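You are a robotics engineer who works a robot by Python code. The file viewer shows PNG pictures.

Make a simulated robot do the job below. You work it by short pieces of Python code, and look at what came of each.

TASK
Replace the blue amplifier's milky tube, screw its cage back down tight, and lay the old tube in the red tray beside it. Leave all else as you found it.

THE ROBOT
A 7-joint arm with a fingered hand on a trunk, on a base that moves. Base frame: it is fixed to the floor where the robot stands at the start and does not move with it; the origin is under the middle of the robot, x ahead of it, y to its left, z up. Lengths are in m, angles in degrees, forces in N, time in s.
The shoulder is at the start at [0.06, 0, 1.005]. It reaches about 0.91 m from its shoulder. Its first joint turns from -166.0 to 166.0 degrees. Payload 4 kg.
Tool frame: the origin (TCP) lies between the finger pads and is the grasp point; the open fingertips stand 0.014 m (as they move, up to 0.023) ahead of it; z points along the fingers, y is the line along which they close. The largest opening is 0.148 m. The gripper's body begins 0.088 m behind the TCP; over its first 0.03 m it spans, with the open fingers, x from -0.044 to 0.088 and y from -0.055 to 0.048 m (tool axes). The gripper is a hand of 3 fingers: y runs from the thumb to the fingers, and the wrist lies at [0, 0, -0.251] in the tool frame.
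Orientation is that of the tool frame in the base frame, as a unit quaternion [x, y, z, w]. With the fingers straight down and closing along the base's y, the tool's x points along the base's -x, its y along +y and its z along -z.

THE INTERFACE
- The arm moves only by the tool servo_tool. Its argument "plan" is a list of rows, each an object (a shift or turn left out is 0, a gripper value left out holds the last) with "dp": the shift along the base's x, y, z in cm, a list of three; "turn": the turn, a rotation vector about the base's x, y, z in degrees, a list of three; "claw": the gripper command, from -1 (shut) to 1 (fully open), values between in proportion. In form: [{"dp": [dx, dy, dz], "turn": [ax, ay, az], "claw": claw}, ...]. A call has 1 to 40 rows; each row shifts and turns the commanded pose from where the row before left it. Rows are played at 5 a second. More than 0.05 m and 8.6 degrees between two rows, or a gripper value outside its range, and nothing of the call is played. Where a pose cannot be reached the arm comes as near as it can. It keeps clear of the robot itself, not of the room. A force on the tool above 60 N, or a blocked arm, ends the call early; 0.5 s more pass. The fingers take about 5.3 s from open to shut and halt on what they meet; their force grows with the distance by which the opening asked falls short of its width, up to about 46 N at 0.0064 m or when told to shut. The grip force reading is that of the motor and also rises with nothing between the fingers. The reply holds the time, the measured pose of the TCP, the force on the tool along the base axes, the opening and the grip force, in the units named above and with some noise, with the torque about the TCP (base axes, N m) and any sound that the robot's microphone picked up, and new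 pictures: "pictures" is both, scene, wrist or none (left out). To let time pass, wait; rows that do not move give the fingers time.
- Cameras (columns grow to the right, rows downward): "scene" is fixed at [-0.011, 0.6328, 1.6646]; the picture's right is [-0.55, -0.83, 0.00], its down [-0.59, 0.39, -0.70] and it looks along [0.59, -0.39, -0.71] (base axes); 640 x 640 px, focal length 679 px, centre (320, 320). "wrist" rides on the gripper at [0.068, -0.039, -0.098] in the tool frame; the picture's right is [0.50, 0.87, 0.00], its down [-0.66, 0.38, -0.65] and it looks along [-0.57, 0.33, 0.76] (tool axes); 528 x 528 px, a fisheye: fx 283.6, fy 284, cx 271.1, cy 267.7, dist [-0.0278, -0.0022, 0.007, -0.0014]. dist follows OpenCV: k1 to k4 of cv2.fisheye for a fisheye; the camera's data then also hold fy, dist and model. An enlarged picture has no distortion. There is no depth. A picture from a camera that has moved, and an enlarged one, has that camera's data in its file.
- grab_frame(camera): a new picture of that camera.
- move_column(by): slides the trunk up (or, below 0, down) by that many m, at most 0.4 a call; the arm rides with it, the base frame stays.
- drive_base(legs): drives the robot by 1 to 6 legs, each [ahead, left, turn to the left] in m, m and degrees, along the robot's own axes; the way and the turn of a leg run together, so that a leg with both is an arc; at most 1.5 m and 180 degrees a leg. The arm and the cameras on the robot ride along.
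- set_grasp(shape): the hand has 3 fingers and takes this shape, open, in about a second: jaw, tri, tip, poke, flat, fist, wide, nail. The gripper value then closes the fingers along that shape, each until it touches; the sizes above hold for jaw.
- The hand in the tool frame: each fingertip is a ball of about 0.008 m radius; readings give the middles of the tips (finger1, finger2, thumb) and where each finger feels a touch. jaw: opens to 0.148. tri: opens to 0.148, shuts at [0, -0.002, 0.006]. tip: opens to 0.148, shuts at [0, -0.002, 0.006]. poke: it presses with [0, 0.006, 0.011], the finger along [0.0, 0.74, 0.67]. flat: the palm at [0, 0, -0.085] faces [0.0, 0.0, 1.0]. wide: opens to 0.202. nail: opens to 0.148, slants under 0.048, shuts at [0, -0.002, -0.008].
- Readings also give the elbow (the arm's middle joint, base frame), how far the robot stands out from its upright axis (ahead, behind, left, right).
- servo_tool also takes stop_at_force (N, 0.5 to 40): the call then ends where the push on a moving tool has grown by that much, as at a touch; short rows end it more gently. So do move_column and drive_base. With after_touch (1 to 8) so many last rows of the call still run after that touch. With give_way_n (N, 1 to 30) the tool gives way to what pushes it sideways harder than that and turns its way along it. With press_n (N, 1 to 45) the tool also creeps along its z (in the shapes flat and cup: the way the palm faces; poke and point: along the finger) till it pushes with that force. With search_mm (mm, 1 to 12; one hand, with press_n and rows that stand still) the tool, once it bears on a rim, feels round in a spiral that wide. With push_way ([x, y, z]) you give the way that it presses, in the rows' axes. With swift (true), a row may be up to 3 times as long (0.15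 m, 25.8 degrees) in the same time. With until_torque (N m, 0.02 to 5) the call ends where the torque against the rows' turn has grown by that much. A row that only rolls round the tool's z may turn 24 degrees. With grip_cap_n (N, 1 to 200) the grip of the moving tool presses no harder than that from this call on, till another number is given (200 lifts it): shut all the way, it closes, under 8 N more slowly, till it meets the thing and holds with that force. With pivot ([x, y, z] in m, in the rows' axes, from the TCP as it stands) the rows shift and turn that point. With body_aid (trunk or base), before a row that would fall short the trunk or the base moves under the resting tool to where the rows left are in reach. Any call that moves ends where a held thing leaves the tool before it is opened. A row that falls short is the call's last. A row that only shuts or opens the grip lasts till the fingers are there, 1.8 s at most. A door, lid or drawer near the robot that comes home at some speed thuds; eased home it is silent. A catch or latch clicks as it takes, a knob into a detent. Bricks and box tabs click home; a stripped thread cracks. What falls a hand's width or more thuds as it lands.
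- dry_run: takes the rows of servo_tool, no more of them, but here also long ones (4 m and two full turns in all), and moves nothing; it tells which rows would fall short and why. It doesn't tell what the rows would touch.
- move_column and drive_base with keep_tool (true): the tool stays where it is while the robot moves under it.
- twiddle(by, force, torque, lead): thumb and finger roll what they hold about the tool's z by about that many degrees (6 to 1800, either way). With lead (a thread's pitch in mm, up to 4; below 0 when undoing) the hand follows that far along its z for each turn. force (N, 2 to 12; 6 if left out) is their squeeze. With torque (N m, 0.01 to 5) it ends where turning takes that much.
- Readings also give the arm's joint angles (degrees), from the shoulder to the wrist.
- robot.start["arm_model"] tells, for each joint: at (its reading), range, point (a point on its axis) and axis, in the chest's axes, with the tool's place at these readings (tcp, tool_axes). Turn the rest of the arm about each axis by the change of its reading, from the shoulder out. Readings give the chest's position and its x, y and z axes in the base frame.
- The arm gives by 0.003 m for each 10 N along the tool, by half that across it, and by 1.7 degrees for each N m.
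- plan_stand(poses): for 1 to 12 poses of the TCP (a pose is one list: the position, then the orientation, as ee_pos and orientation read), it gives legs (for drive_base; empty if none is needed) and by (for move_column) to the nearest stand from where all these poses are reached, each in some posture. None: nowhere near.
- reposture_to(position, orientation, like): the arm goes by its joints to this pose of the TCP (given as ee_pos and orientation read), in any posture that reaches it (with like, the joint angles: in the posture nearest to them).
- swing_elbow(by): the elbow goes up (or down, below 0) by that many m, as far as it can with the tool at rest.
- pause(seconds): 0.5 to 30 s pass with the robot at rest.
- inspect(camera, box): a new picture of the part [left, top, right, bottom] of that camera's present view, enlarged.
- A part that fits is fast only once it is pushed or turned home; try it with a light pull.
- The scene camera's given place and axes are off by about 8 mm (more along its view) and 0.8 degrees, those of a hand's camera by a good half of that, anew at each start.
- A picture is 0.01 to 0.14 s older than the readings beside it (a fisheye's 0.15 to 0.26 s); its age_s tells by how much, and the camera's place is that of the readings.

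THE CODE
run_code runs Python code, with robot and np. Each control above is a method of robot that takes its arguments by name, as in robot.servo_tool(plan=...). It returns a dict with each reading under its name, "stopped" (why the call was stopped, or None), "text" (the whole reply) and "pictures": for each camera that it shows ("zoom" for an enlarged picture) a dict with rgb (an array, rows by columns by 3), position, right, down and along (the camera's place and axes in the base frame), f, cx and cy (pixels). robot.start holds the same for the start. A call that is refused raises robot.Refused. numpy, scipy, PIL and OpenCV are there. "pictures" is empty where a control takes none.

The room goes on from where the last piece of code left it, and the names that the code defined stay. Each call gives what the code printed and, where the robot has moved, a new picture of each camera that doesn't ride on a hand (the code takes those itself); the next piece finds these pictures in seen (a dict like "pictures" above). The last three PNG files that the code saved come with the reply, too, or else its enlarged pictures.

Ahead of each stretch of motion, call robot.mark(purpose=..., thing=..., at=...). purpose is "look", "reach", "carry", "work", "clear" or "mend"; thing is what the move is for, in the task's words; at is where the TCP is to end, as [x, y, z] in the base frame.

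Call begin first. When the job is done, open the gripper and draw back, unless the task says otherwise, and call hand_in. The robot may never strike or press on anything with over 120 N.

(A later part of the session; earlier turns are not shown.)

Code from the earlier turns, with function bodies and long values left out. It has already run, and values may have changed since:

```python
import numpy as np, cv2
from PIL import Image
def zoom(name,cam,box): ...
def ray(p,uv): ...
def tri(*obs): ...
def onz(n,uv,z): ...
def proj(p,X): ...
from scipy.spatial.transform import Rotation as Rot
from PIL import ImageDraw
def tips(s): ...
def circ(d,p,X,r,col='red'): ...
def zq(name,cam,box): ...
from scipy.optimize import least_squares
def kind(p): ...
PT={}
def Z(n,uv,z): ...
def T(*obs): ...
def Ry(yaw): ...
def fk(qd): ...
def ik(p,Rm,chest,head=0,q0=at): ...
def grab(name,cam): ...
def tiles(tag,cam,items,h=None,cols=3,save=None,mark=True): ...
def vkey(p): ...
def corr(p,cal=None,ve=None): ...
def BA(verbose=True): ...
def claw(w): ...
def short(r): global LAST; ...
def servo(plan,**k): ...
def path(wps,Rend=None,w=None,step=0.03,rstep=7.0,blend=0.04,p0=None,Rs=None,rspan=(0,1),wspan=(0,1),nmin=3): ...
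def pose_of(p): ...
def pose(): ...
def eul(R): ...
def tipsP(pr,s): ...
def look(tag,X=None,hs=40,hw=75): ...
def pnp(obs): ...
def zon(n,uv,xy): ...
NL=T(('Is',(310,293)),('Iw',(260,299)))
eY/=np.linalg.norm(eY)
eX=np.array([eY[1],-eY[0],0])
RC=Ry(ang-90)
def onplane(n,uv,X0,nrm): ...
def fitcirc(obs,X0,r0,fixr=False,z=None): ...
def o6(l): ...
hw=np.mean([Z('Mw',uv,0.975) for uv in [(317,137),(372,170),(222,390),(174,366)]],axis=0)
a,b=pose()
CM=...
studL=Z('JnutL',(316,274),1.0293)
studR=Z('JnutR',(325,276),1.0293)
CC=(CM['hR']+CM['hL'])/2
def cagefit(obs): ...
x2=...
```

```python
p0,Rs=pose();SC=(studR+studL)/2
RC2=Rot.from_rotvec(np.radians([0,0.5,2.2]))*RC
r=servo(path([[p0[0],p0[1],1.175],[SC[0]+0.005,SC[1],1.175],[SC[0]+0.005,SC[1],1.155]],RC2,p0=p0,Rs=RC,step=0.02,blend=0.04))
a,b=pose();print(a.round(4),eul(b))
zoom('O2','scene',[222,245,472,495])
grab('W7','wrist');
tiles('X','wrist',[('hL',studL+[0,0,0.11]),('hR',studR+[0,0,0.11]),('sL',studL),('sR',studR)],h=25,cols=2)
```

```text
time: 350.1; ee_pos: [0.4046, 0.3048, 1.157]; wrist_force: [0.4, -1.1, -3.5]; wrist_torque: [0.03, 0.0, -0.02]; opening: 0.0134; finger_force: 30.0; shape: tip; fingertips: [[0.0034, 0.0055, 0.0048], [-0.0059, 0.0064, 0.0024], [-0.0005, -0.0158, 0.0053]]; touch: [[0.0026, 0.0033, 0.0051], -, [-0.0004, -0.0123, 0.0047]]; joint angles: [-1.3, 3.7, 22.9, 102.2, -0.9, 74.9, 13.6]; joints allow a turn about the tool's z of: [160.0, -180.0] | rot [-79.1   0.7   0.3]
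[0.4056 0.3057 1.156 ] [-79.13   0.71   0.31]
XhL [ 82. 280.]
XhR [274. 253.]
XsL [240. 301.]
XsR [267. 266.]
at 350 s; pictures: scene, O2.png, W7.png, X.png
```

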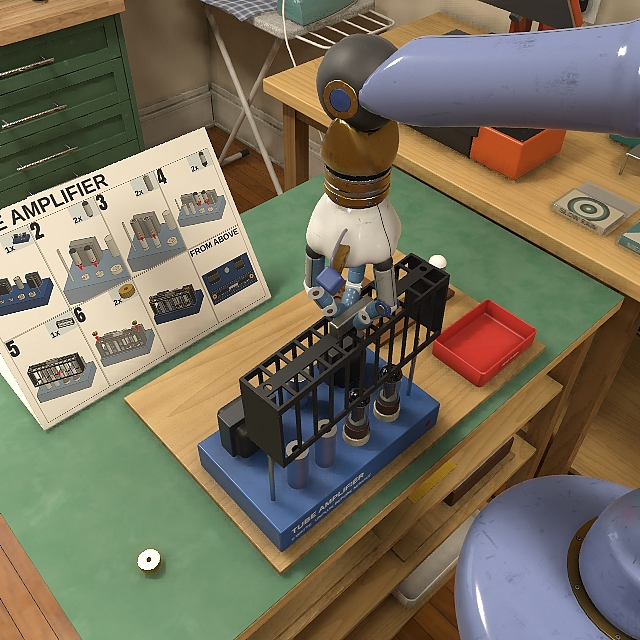

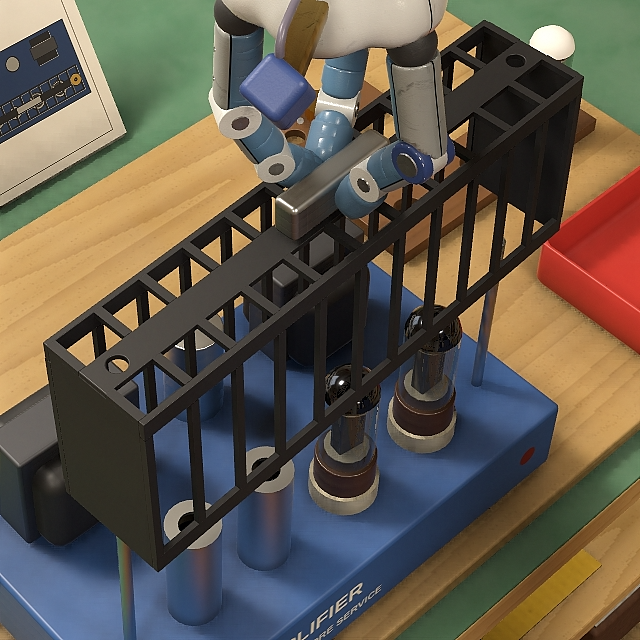

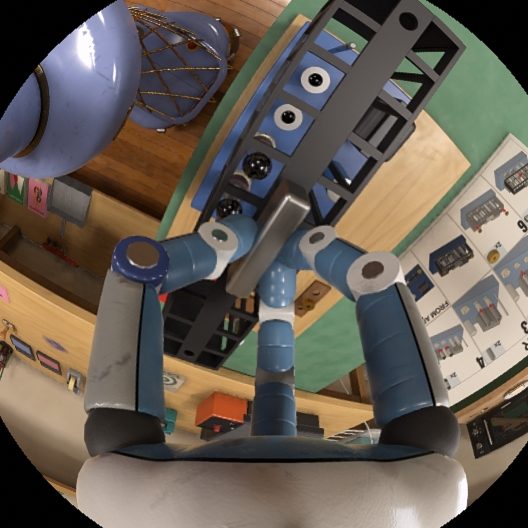

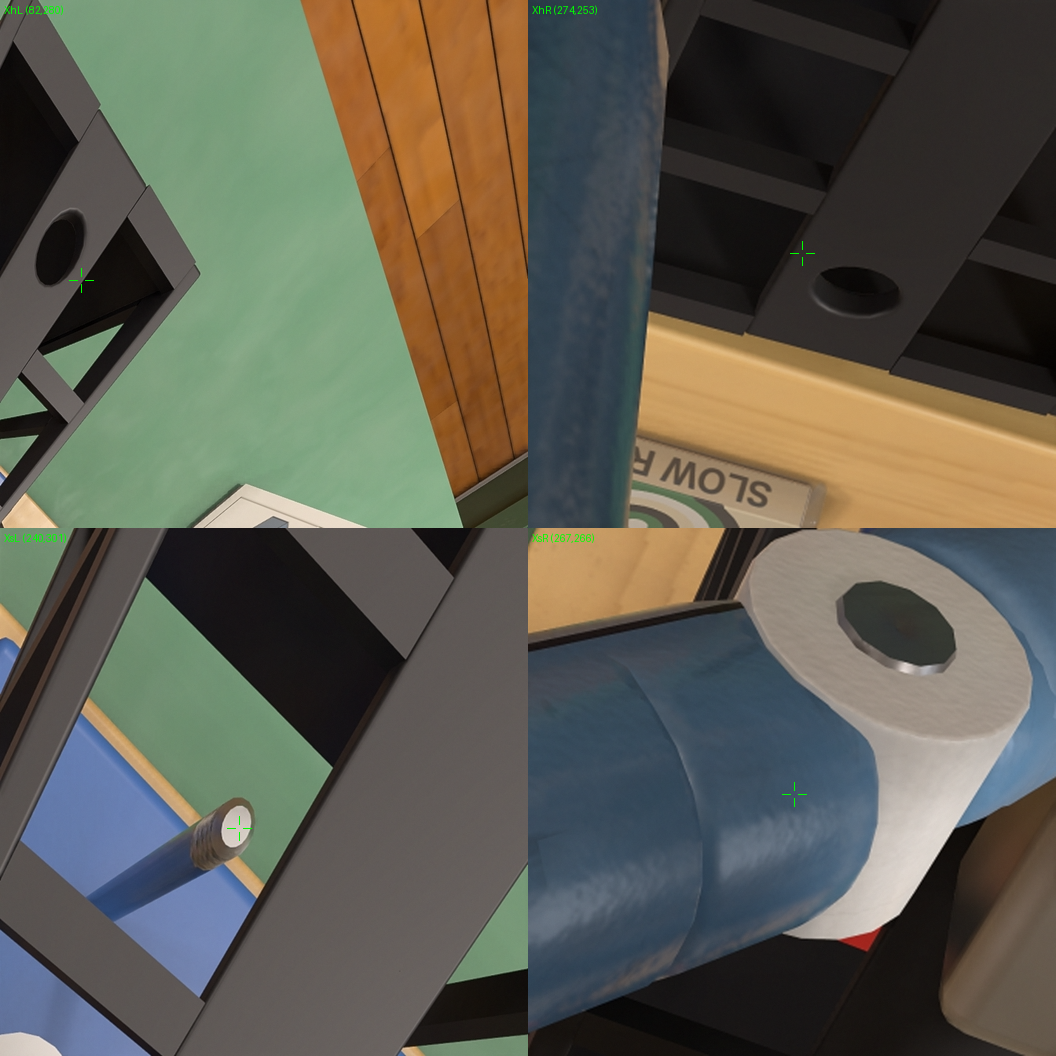

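```python
x2=cagefit([('O2','hL',(117,365)),('O2','hR',(515,60)),('O2','BLt',(44,341)),('O2','FLt',(146,428)),('O2','BRt',(483,20)),('O2','FRt',(584,77)),('O2','FLb',(161,571)),('O2','BLb',(66,491)),('O2','FRb',(559,231)),
 ('XhL','hL',(61,246)),('XhL','BLt',(200,272)),('XhR','hR',(328,291))])
for k,s in (('hL',studL),('hR',studR)): print(k,(Rot.from_rotvec(x2[3:]).apply(CM[k]-CC)+CC+x2[:3]-s).round(4))
print(T(('O2',(117,365)),('XhL',(61,246))),T(('O2',(515,60)),('XhR',(328,291))))
```

```text
shift [-0.0005  0.0017  0.1234] rot [-1.57  0.11  3.04] res [1.2 0.8 1.3 0.3 0.4 0.4 0.7 0.7 0.9 1.4 1.  0.4]
hL [-5.800e-03 -1.000e-04  1.072e-01]
hR [0.0053 0.0028 0.1137]
(array([0.3754, 0.4236, 1.1361]), [0.2, 0.2]) (array([0.4247, 0.1854, 1.1429]), [0.4, 0.4])
at 350 s; pictures: none, as the robot has not moved
```

```python
tv=(eX*1.5+np.array([0,0,-2.8]))/3
rows=[{'dp':[0.01,-0.073,-0.1],'turn':[float(v) for v in tv]}]*3+[{'dp':[0,0,-0.5]}]*19+[{'dp':[0,0,-0.25]}]
r=servo(rows,stop_at_force=3.5)
a,b=pose();print(a.round(4),eul(b))
zoom('O2','scene',[225,310,455,540])
tiles('N','scene',[('nutR',PT['nutR']),('nutL',PT['nutL'])],h=27,mark=False)
tiles('X','wrist',[('hL',studL+[0,0,0.01]),('hR',studR+[0,0,0.01])],h=25,cols=2)
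```

```text
time: 355.2; ee_pos: [0.4051, 0.3017, 1.0555]; wrist_force: [0.1, 0.0, -2.7]; wrist_torque: [0.02, 0.0, -0.01]; opening: 0.0143; finger_force: 30.2; shape: tip; fingertips: [[0.0036, 0.0057, 0.0047], [-0.0059, 0.0064, 0.0024], [-0.0005, -0.0158, 0.0053]]; touch: [[0.0015, 0.0027, 0.0045], -, [0.0001, -0.0119, 0.0051]]; joint angles: [-1.6, 8.9, 21.8, 115.0, -1.4, 56.8, 15.7]; joints allow a turn about the tool's z of: [160.0, -250.0] | rot [-81.8   1.    2. ]
[0.4053 0.3021 1.0541] [-81.82   0.92   1.97]
NnutR [315. 319.]
NnutL [316. 321.]
XhL [ 85. 239.]
XhR [280. 253.]
at 355 s; pictures: scene, O2.png, N.png, X.png
```

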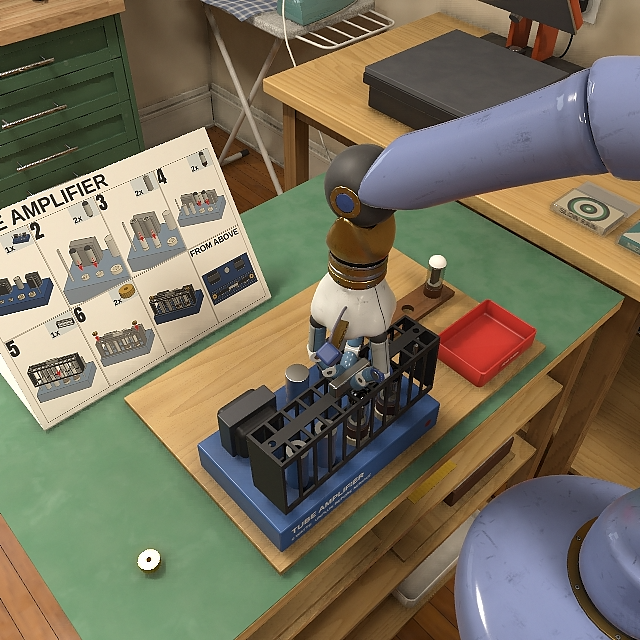

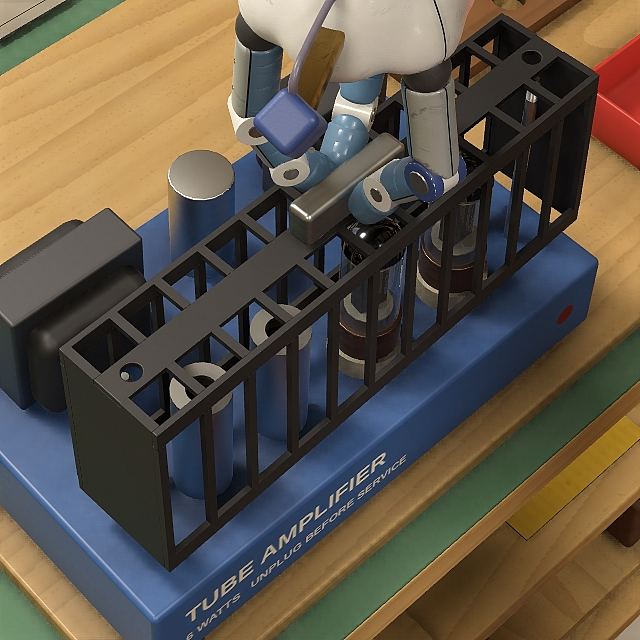

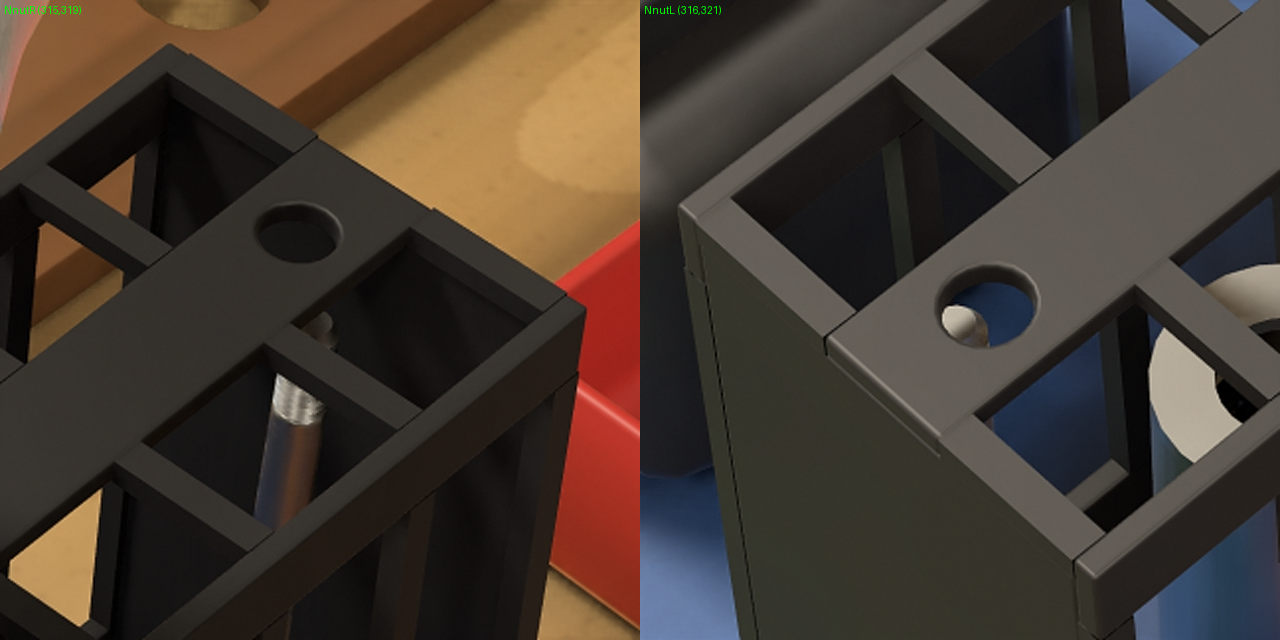

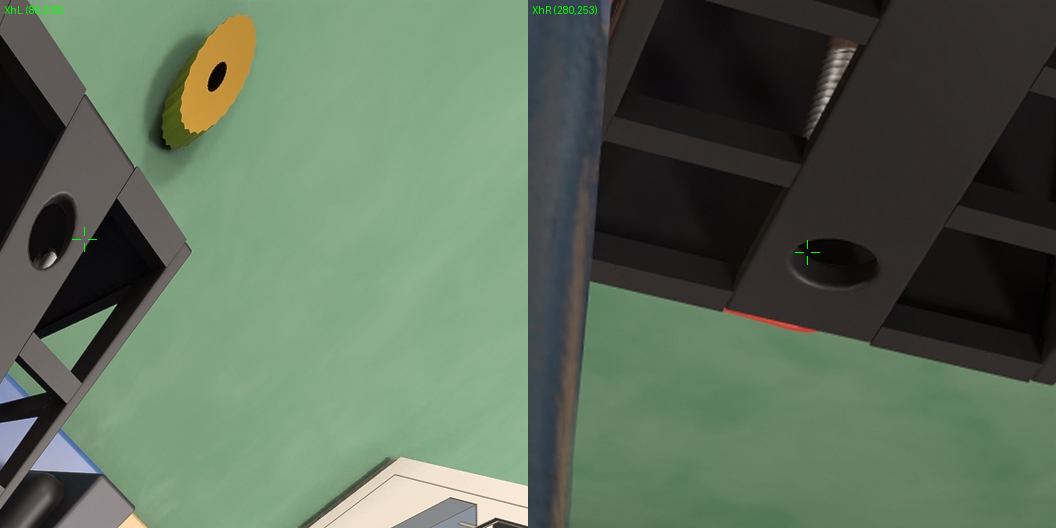

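```python
x2=cagefit([('NnutL','hL',(347,305)),('NnutR','hR',(298,233)),('NnutL','BLt',(39,207)),('NnutL','FLt',(454,578)),('NnutR','BRt',(169,44)),('NnutR','FRt',(586,309)),('O2','FLb',(170,571)),('O2','BLb',(79,486)),('O2','FRb',(577,219)),
 ('XhL','hL',(52,231)),('XhL','BLt',(191,249)),('XhR','hR',(305,264))])
for k,s in (('hL',studL),('hR',studR)): print(k,(Rot.from_rotvec(x2[3:]).apply(CM[k]-CC)+CC+x2[:3]-s).round(4))
tl=T(('NnutL',(347,305)),('XhL',(52,231)));tr=T(('NnutR',(298,233)),('XhR',(305,264)));print(tl,tr,tl[0]-studL,tr[0]-studR)
print(proj(corr('XhL'),studL),proj(corr('XhL'),Z('JparkL',(331,290),0.8635)))
```

```text
shift [-0.0005 -0.0002  0.0216] rot [-1.08  0.77  2.03] res [0.6 0.7 0.8 1.2 0.5 0.6 0.4 0.7 0.7 1.9 1.4 0.6]
hL [-0.0037 -0.0017  0.0067]
hR [0.0032 0.0004 0.0107]
(array([0.3772, 0.4215, 1.036 ]), [0.8, 0.8]) (array([0.4217, 0.1837, 1.0406]), [0.6, 0.6]) [-0.005  -0.0014  0.0067] [0.0029 0.0011 0.0113]
[ 55.22754932 261.53775284] [229.52974732  60.87325459]
at 355 s; pictures: none, as the robot has not moved
```

```python
tv=(eX*1.0+np.array([0,0,-1.8])-eY*0.6)/2
r=servo([{'dp':[0.025,0.0,-0.1],'turn':[float(v) for v in tv]}]*2,stop_at_force=3.5)
a,b=pose();print(a.round(4),eul(b))
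tiles('N','scene',[('nutR',PT['nutR']),('nutL',PT['nutL'])],h=27,mark=False)
tiles('X','wrist',[('hL',studL+[0,0,0.007]),('hR',studR+[0,0,0.007])],h=25,cols=2)
```

```text
time: 356.1; ee_pos: [0.4045, 0.3009, 1.0535]; wrist_force: [-0.1, -0.3, -2.4]; wrist_torque: [-0.01, -0.03, -0.01]; opening: 0.014; finger_force: 29.9; shape: tip; fingertips: [[0.0036, 0.0057, 0.0047], [-0.0046, 0.0077, 0.002], [-0.0005, -0.0158, 0.0053]]; touch: [[0.0013, 0.0036, 0.0052], -, [-0.0002, -0.0126, 0.0051]]; joint angles: [-1.4, 8.5, 21.6, 115.9, -0.6, 55.5, 16.7]; joints allow a turn about the tool's z of: [160.0, -250.0] | rot [-83.5   0.2   2.8]
[0.4057 0.3023 1.0519] [-83.63   0.5    2.58]
NnutR [315. 319.]
NnutL [316. 321.]
XhL [ 81. 220.]
XhR [278. 253.]
at 356 s; pictures: scene, N.png, X.png
```

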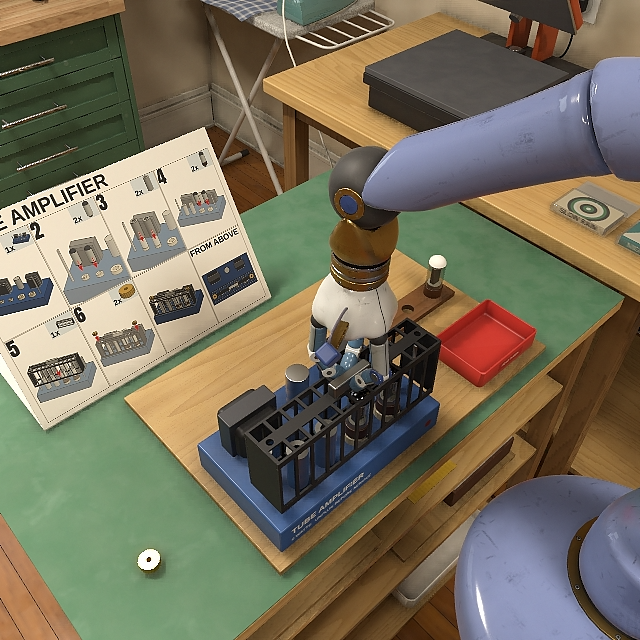

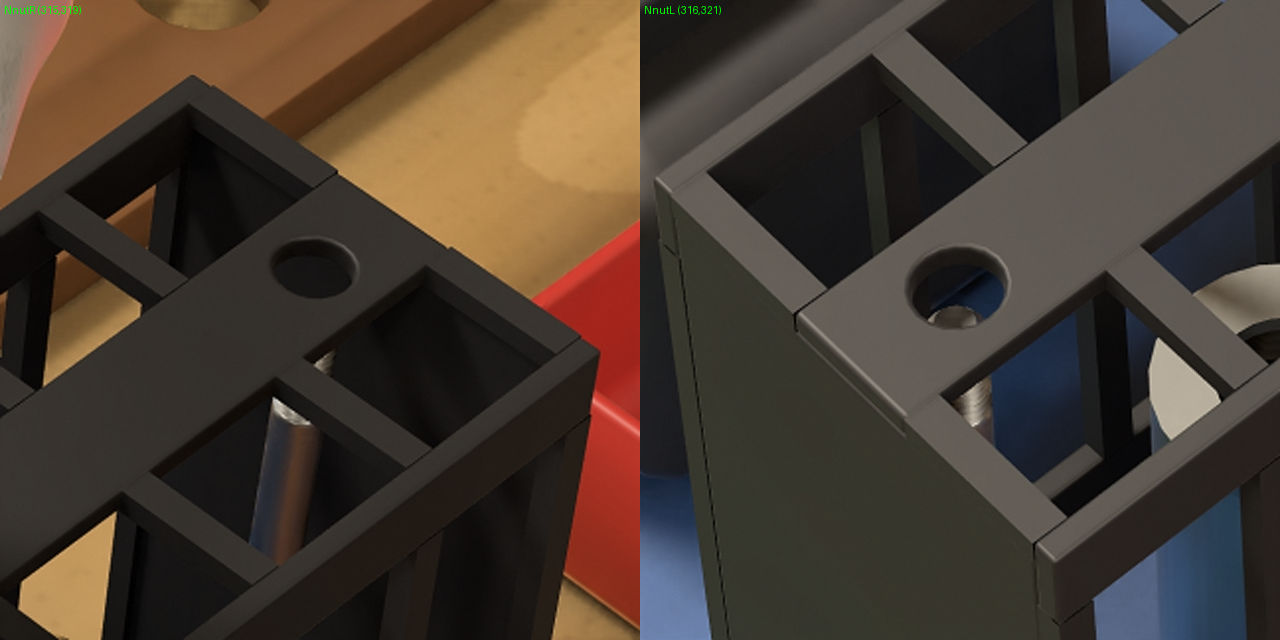

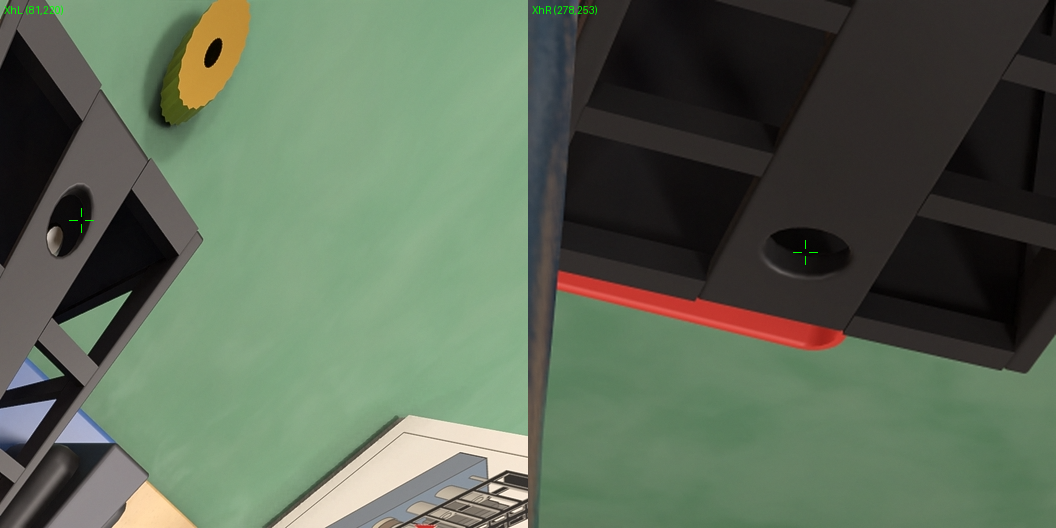

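```python
print(Z('NnutL',(318,287),1.036)-studL,Z('NnutR',(315,268),1.036)-studR)
r=servo([{'dp':[0,0,-0.2]}]*12,stop_at_force=5)
a,b=pose();print(a.round(4),eul(b))
tiles('N','scene',[('nutR',PT['nutR']-[0,0,0.008]),('nutL',PT['nutL']-[0,0,0.008])],h=27,mark=False)
zoom('O2','scene',[225,310,455,540]);
```

```text
[-0.001   0.      0.0067] [ 0.0017 -0.0007  0.0067]
time: 359.0; ee_pos: [0.4057, 0.3012, 1.0335]; wrist_force: [0.0, 0.2, -1.7]; wrist_torque: [-0.01, -0.04, 0.0]; opening: 0.0134; finger_force: 30.0; shape: tip; fingertips: [[0.0036, 0.0057, 0.0047], [-0.0046, 0.0077, 0.002], [-0.0005, -0.0158, 0.0053]]; touch: [[0.0024, 0.0028, 0.0051], -, [0.0, -0.0122, 0.0045]]; joint angles: [-1.8, 10.4, 21.3, 117.6, -1.5, 52.1, 17.3]; joints allow a turn about the tool's z of: [160.0, -250.0]; stopped in row 12: the force on the tool changed by as much as was asked; the commanded pose now lies on the row's line, as far along as the tool got | rot [-83.5   0.2   2.8]
[0.4051 0.3015 1.0329] [-83.58   0.33   2.62]
NnutR [319. 322.]
NnutL [319. 323.]
at 359 s; pictures: scene, N.png, O2.png
```

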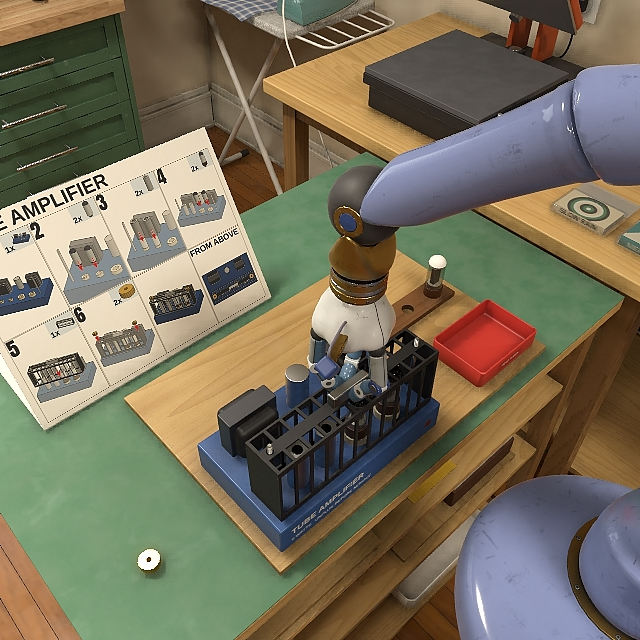

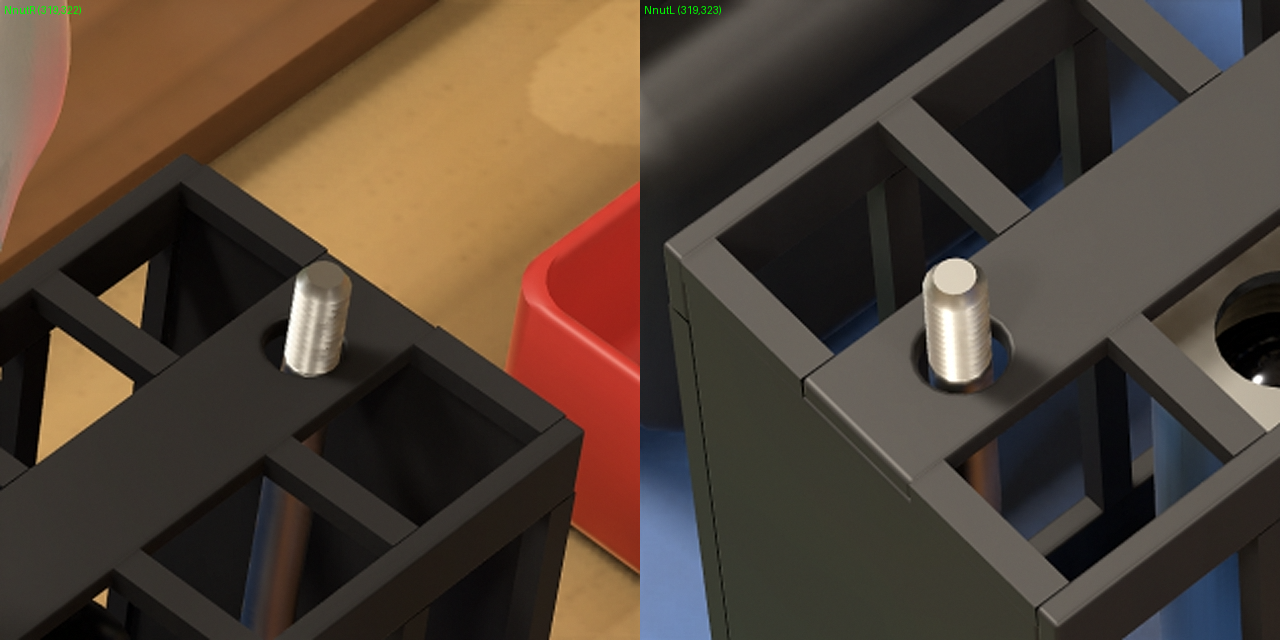

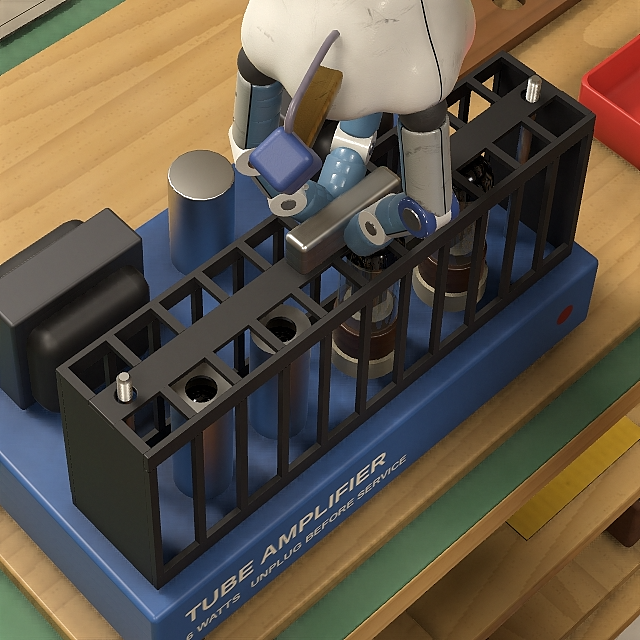

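```python
tiles('J','scene',[('parkL',NL[0]),('park',PT['parkR'])],h=27,mark=False)
print(fitcirc([('JparkL',[(199,297),(349,167),(469,280),(314,415),(249,200),(441,204),(411,380),(222,375)])],NL[0],0.013,z=True))
print(T(('JparkL',(331,290)),('XhL',(213,53))))
```

```text
JparkL [318. 317.]
Jpark [319. 319.]
(array([0.4219, 0.5781, 0.8635, 0.0136]), array([-0. , -0.3,  0.3, -0.1,  0.5, -0.3,  0.2, -0.2,  0.1,  0. ]))
(array([0.423 , 0.5777, 0.8587]), [1.3, 1.3])
at 359 s; pictures: J.png
```

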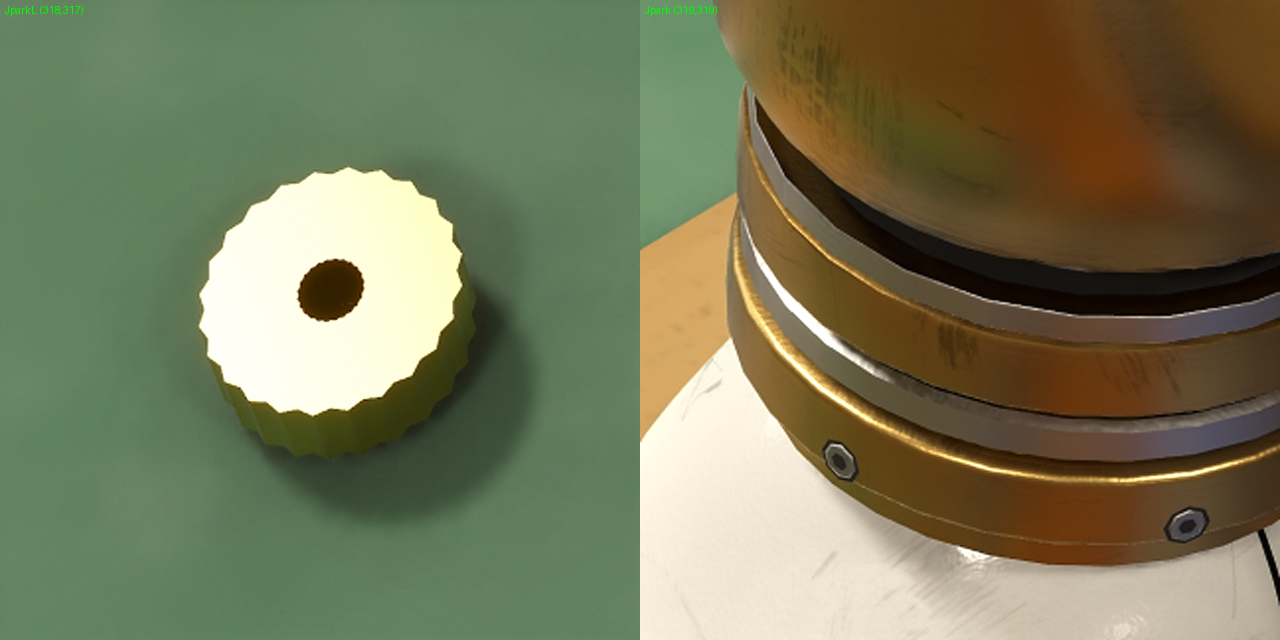

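```python
robot.mark(purpose='clear',thing="the cage",at=[0.405,0.302,1.08])
r=servo([{'claw':claw(0.040)},{}])
p0,Rs=pose();nl=np.array([0.4219,0.5781,0.8635])
robot.mark(purpose='reach',thing="the cage's left thumb nut",at=[0.4219,0.5781,0.8645])
Rs=Rot.from_rotvec(np.radians([-0.35,-0.15,0]))*Rs
r=servo(path([[p0[0],p0[1],1.09],[nl[0],nl[1],1.08],[nl[0],nl[1],0.886]],Ry(60),p0=p0,Rs=Rs,step=0.03,rstep=8,rspan=(0.07,0.9),blend=0.04))
a,b=pose();print(a.round(4),eul(b))
look('K',nl)
tiles('N','scene',[('nutR',PT['nutR']-[0,0,0.008]),('nutL',PT['nutL']-[0,0,0.008])],h=27,mark=False)
```

```text
time: 360.6; ee_pos: [0.4049, 0.2998, 1.034]; wrist_force: [-0.2, 0.3, -0.2]; mean force: [-0.19, 0.07, -0.21]; wrist_torque: [-0.02, 0.0, 0.0]; opening: 0.04; finger_force: 0.1; shape: tip; fingertips: [[0.0245, 0.0147, 0.0056], [-0.0241, 0.0139, 0.0063], [-0.0006, -0.029, 0.0066]]; joint angles: [-1.7, 10.3, 21.3, 117.7, -1.4, 52.0, 17.2]; joints allow a turn about the tool's z of: [160.0, -250.0] | rot [-83.5   0.2   2.8]
time: 365.7; ee_pos: [0.4183, 0.5771, 0.8867]; wrist_force: [-0.8, 0.5, -0.2]; wrist_torque: [-0.02, -0.01, 0.04]; opening: 0.0394; finger_force: 0.0; shape: tip; fingertips: [[0.0245, 0.0147, 0.0056], [-0.0241, 0.0139, 0.0063], [-0.0006, -0.029, 0.0066]]; joint angles: [-25.4, 57.6, 41.0, 78.7, -40.0, 59.1, -75.6]; joints allow a turn about the tool's z of: [300.0, -110.0] | rot [59.7  0.5 -0.3]
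[0.4189 0.5766 0.886 ] [59.85  0.57 -0.23]
NnutR [319. 322.]
NnutL [319. 323.]
at 366 s; pictures: scene, K.png, N.png
```

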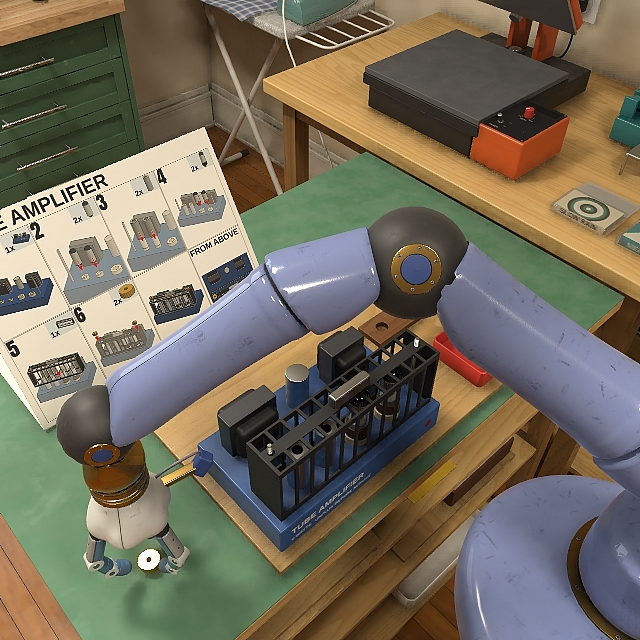

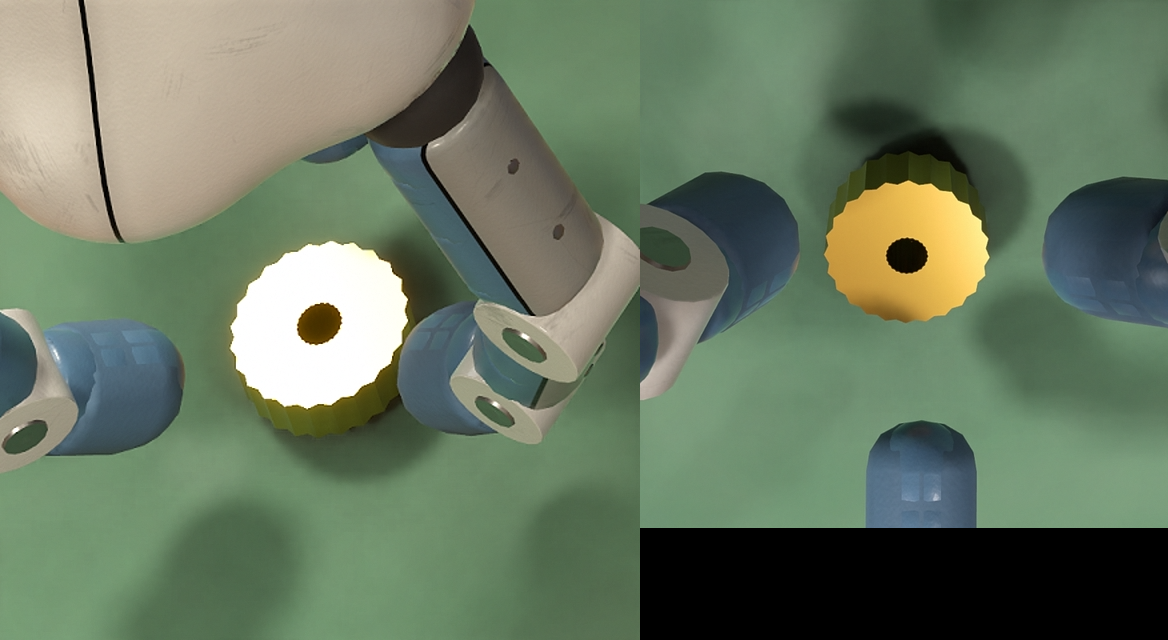

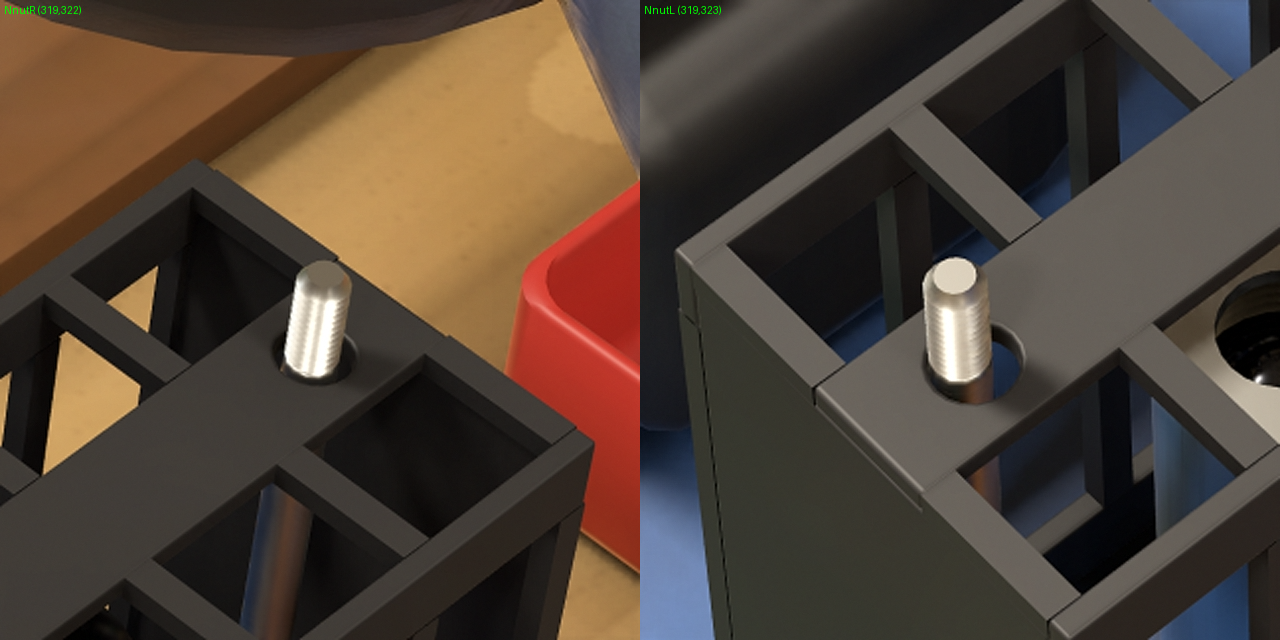

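```python
nw=Z('Kw',(267,256),0.8635);print(nw,T(('Ks',(319,324)),('Kw',(267,256))),nw-a)
p0,Rs=pose()
rows=path([[nw[0],nw[1]+0.0005,0.8652]],p0=p0,step=0.008,w=0.034)
for row in rows[:3]: row['turn']=[0.07,-0.13,0]
r=servo(rows,stop_at_force=3)
a,b=pose();print(a.round(4),eul(b))
look('K')
```

```text
[0.4216 0.5741 0.8635] (array([0.4226, 0.5775, 0.8598]), [1.3, 1.3]) [ 0.00266826 -0.00249016 -0.02249334]
time: 367.1; ee_pos: [0.4214, 0.5766, 0.8656]; wrist_force: [-0.4, -0.4, 0.0]; wrist_torque: [0.01, -0.01, 0.01]; opening: 0.0349; finger_force: 0.0; shape: tip; fingertips: [[0.0204, 0.013, 0.0061], [-0.0216, 0.0123, 0.0066], [-0.0003, -0.026, 0.0057]]; joint angles: [-26.0, 59.3, 39.5, 79.1, -41.5, 56.5, -74.8]; joints allow a turn about the tool's z of: [300.0, -110.0] | rot [59.8 -0.3 -0.2]
[0.4223 0.5767 0.8648] [59.83 -0.32 -0.09]
at 367 s; pictures: scene, K.png
```

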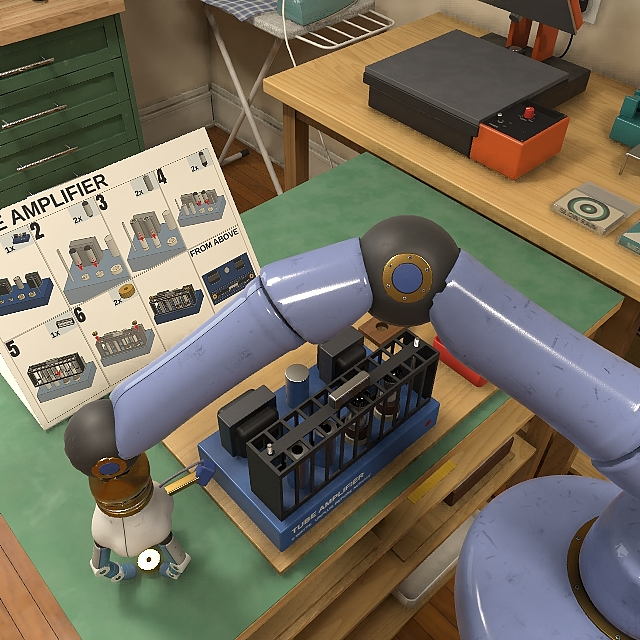

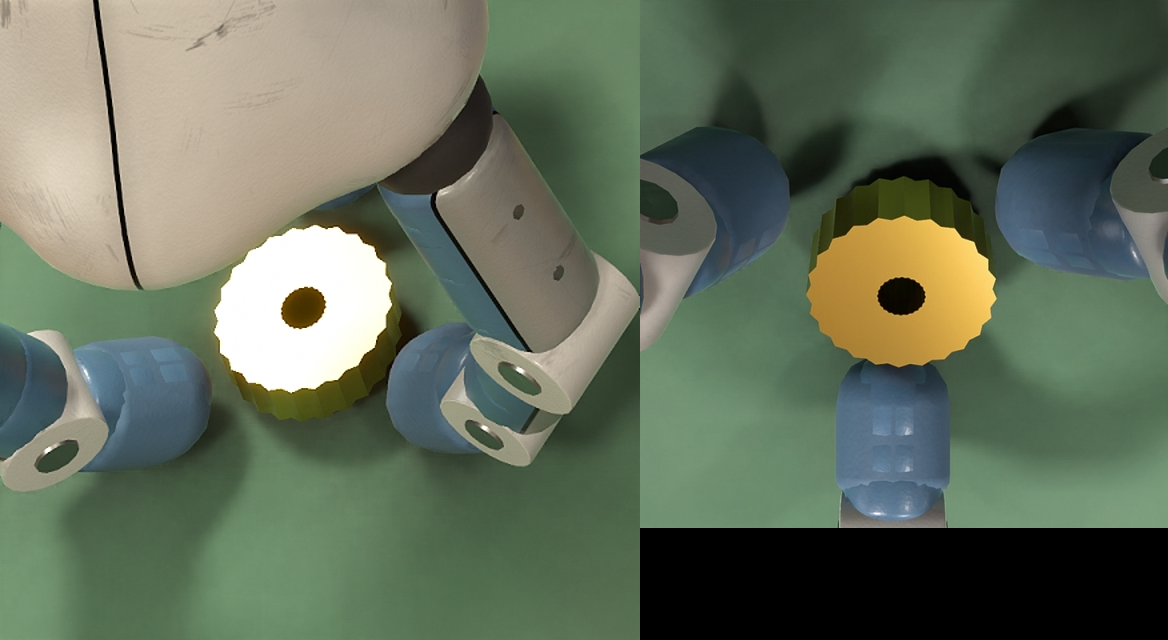

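```python
r=servo([{'claw':-1},{},{}],grip_cap_n=12)
if 0.018<r['opening']<0.028:
    p0,Rs=pose();n=PT['nutL']
    robot.mark(purpose='carry',thing="the cage's left thumb nut",at=[float(n[0]),float(n[1]),1.036])
    r=servo(path([[p0[0],p0[1],1.085],[n[0],n[1],1.085],[n[0],n[1],1.051]],p0=p0,step=0.03,blend=0.035))
a,b=pose();print(a.round(4),eul(b))
look('K',hs=27,hw=55)
```

```text
time: 368.6; ee_pos: [0.4213, 0.5765, 0.8656]; wrist_force: [-0.7, 0.1, -0.7]; mean force: [0.04, 0.07, 0.23]; wrist_torque: [-0.01, 0.01, 0.0]; opening: 0.0218; finger_force: 12.2; shape: tip; fingertips: [[0.0161, 0.0077, 0.0062], [-0.0142, 0.0083, 0.0049], [-0.0003, -0.0176, 0.0047]]; touch: [[0.0114, 0.0058, 0.0066], [-0.01, 0.0055, 0.0055], [0.0002, -0.0128, 0.005]]; joint angles: [-26.0, 59.3, 39.5, 79.1, -41.5, 56.4, -74.8]; joints allow a turn about the tool's z of: [300.0, -110.0] | rot [59.8 -0.2 -0.1]
time: 372.3; ee_pos: [0.3824, 0.42, 1.0513]; wrist_force: [0.2, -0.6, 0.1]; wrist_torque: [0.02, 0.0, -0.01]; opening: 0.0218; finger_force: 12.3; shape: tip; fingertips: [[0.0161, 0.0077, 0.0062], [-0.0143, 0.0086, 0.0051], [-0.0003, -0.0176, 0.0047]]; touch: [[0.0105, 0.0039, 0.0055], [-0.0101, 0.0068, 0.0055], [0.0006, -0.0126, 0.0049]]; joint angles: [4.7, 23.3, 55.0, 106.3, -21.9, 61.9, -90.9]; joints allow a turn about the tool's z of: [280.0, -120.0] | rot [59.8  0.  -0.4]
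[0.3829 0.4198 1.0507] [59.79  0.   -0.37]
at 372 s; pictures: scene, K.png
```

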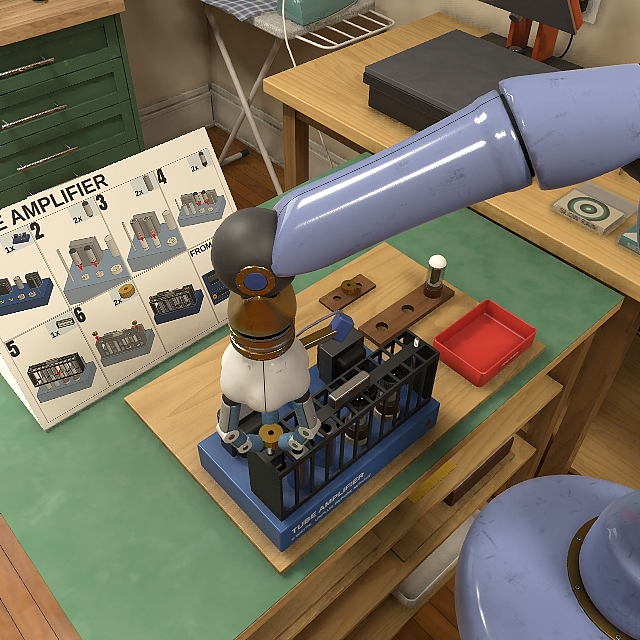

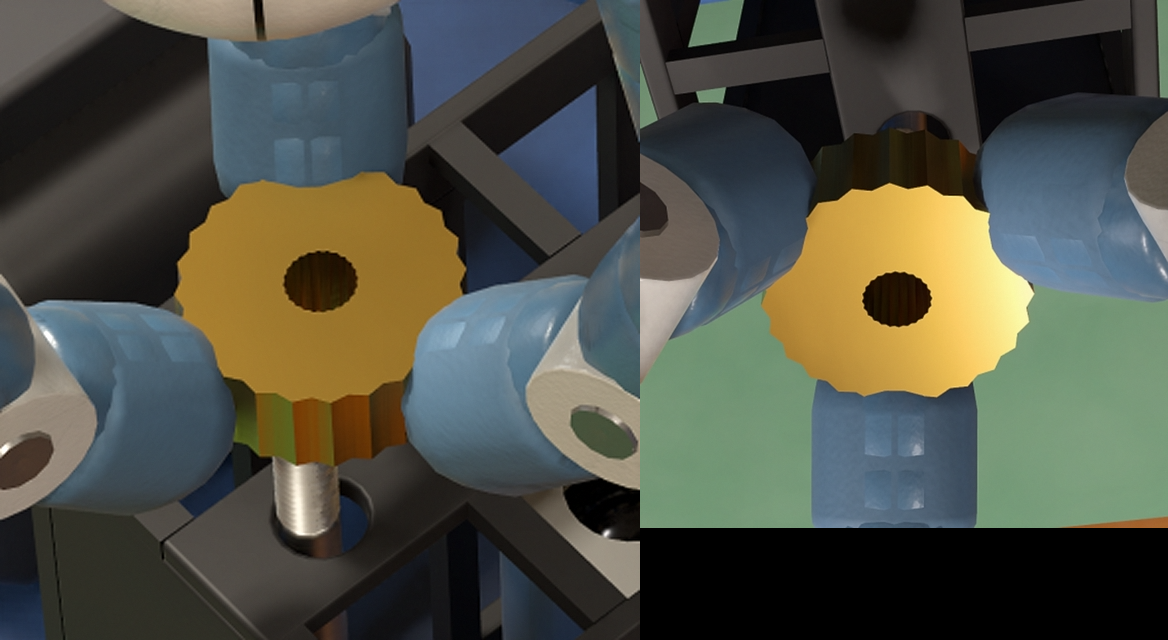

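```python
Nn=T(('Ks',(320,281)),('Kw',(257,299)));print(Nn,Nn[0]-studL,Nn[0]-a)
hL=Z('NnutL',(335,362),1.0164);print(hL)
print(fitcirc([('Kw',o6([(880,130),(893,115),(913,110),(935,115),(949,133)]))],hL,0.005,fixr=True,z=True))
tiles('X','wrist',[('sR',studR),('cap',PT['cap']),('FL',PT['cFLt']),('hL',hL)],h=25,cols=2)
print(Z('NnutL',(315,272),1.0293))
```

```text
(array([0.3836, 0.4195, 1.0482]), [0.1, 0.1]) [ 0.0014 -0.0034  0.0189] [ 0.00073711 -0.00033654 -0.00249053]
[0.3806 0.4224 1.0164]
(array([0.3817, 0.4219, 1.0164, 0.005 ]), array([-0.4,  0.1,  0.2,  0.1, -0.4, -0. , -0. ]))
XsR [ 2827. 15735.]
Xcap [310. 318.]
XFL [255. 266.]
XhL [265. 268.]
[0.3824 0.4229 1.0293]
at 372 s; pictures: X.png
```

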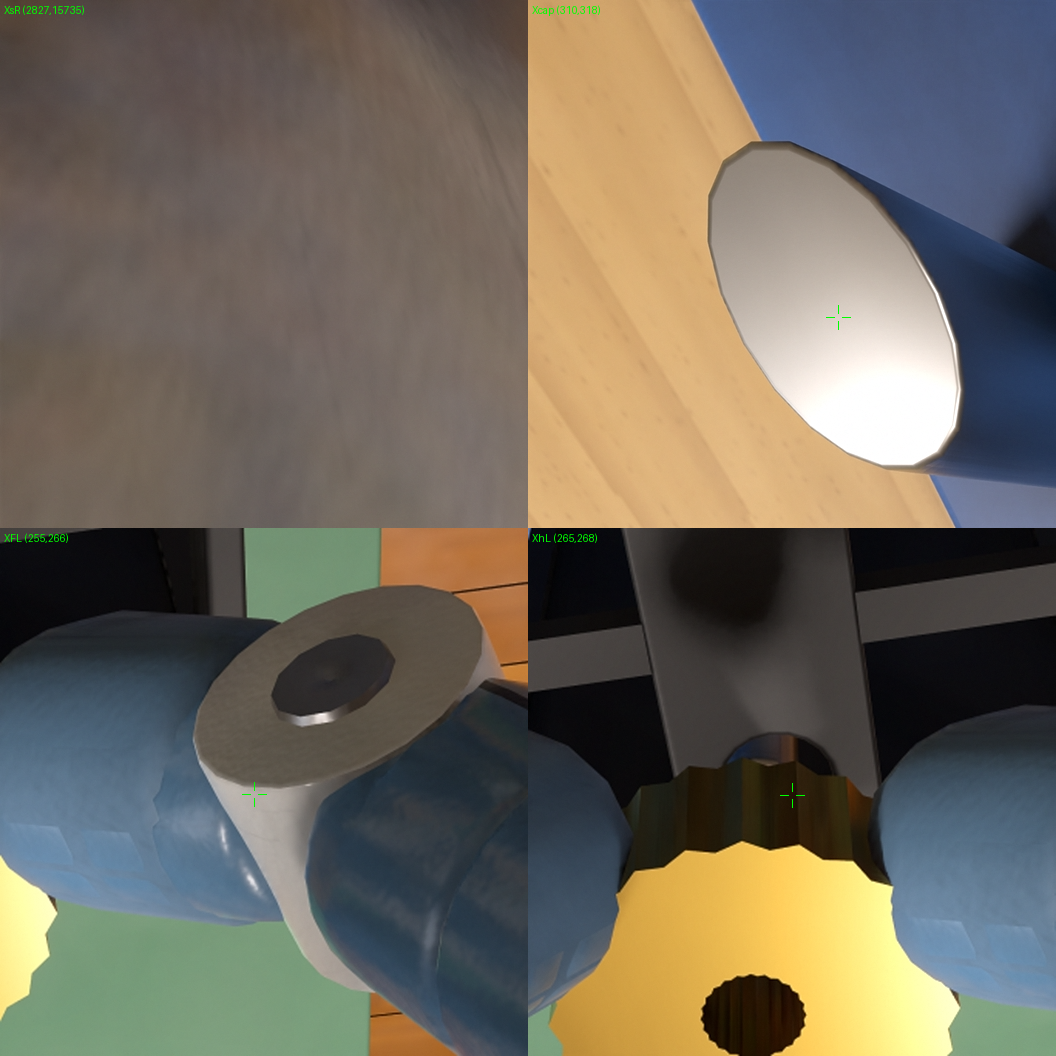

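```python
r=servo([{'dp':[-0.04,0.15,-0.12],'turn':[0.1,0,0]}]*2,stop_at_force=3)
a,b=pose();print(a.round(4),eul(b))
look('K',hs=27,hw=55)
def overlay_axis(tag,xy,z0=1.016,z1=1.06):
    ims=[]
    for s in 'sw':
        p=corr(tag+s);im=Image.fromarray(p['rgb']);d=ImageDraw.Draw(im)
        d.line([tuple(proj(p,[xy[0],xy[1],z0])),tuple(proj(p,[xy[0],xy[1],z1]))],fill='lime')
        for z in np.arange(1.02,z1+1e-6,0.01):
            u=proj(p,[xy[0],xy[1],z]);d.line([u[0]-5,u[1],u[0]+5,u[1]],fill='lime');d.text((u[0]+8,u[1]-5),f'{z:.2f}',fill='lime')
        A=np.zeros((640,im.size[0],3),np.uint8);A[:im.size[1]]=np.array(im);ims.append(A)
    Image.fromarray(np.hstack(ims)).save(tag+'.png')
overlay_axis('K',studL)
```

```text
time: 373.2; ee_pos: [0.3814, 0.4249, 1.0496]; wrist_force: [-0.4, -0.2, -0.5]; wrist_torque: [0.02, -0.02, -0.01]; opening: 0.0218; finger_force: 11.8; shape: tip; fingertips: [[0.0161, 0.0077, 0.0062], [-0.0143, 0.0086, 0.0051], [-0.0003, -0.0176, 0.0047]]; touch: [[0.0113, 0.0055, 0.0062], [-0.0096, 0.0072, 0.0057], [0.0005, -0.0135, 0.005]]; joint angles: [3.7, 23.9, 54.7, 106.1, -22.4, 61.8, -90.1]; joints allow a turn about the tool's z of: [280.0, -120.0] | rot [59.8 -0.  -0.5]
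[0.3831 0.424  1.048 ] [ 5.966e+01 -1.000e-02 -4.000e-01]
at 373 s; pictures: scene, K.png
```

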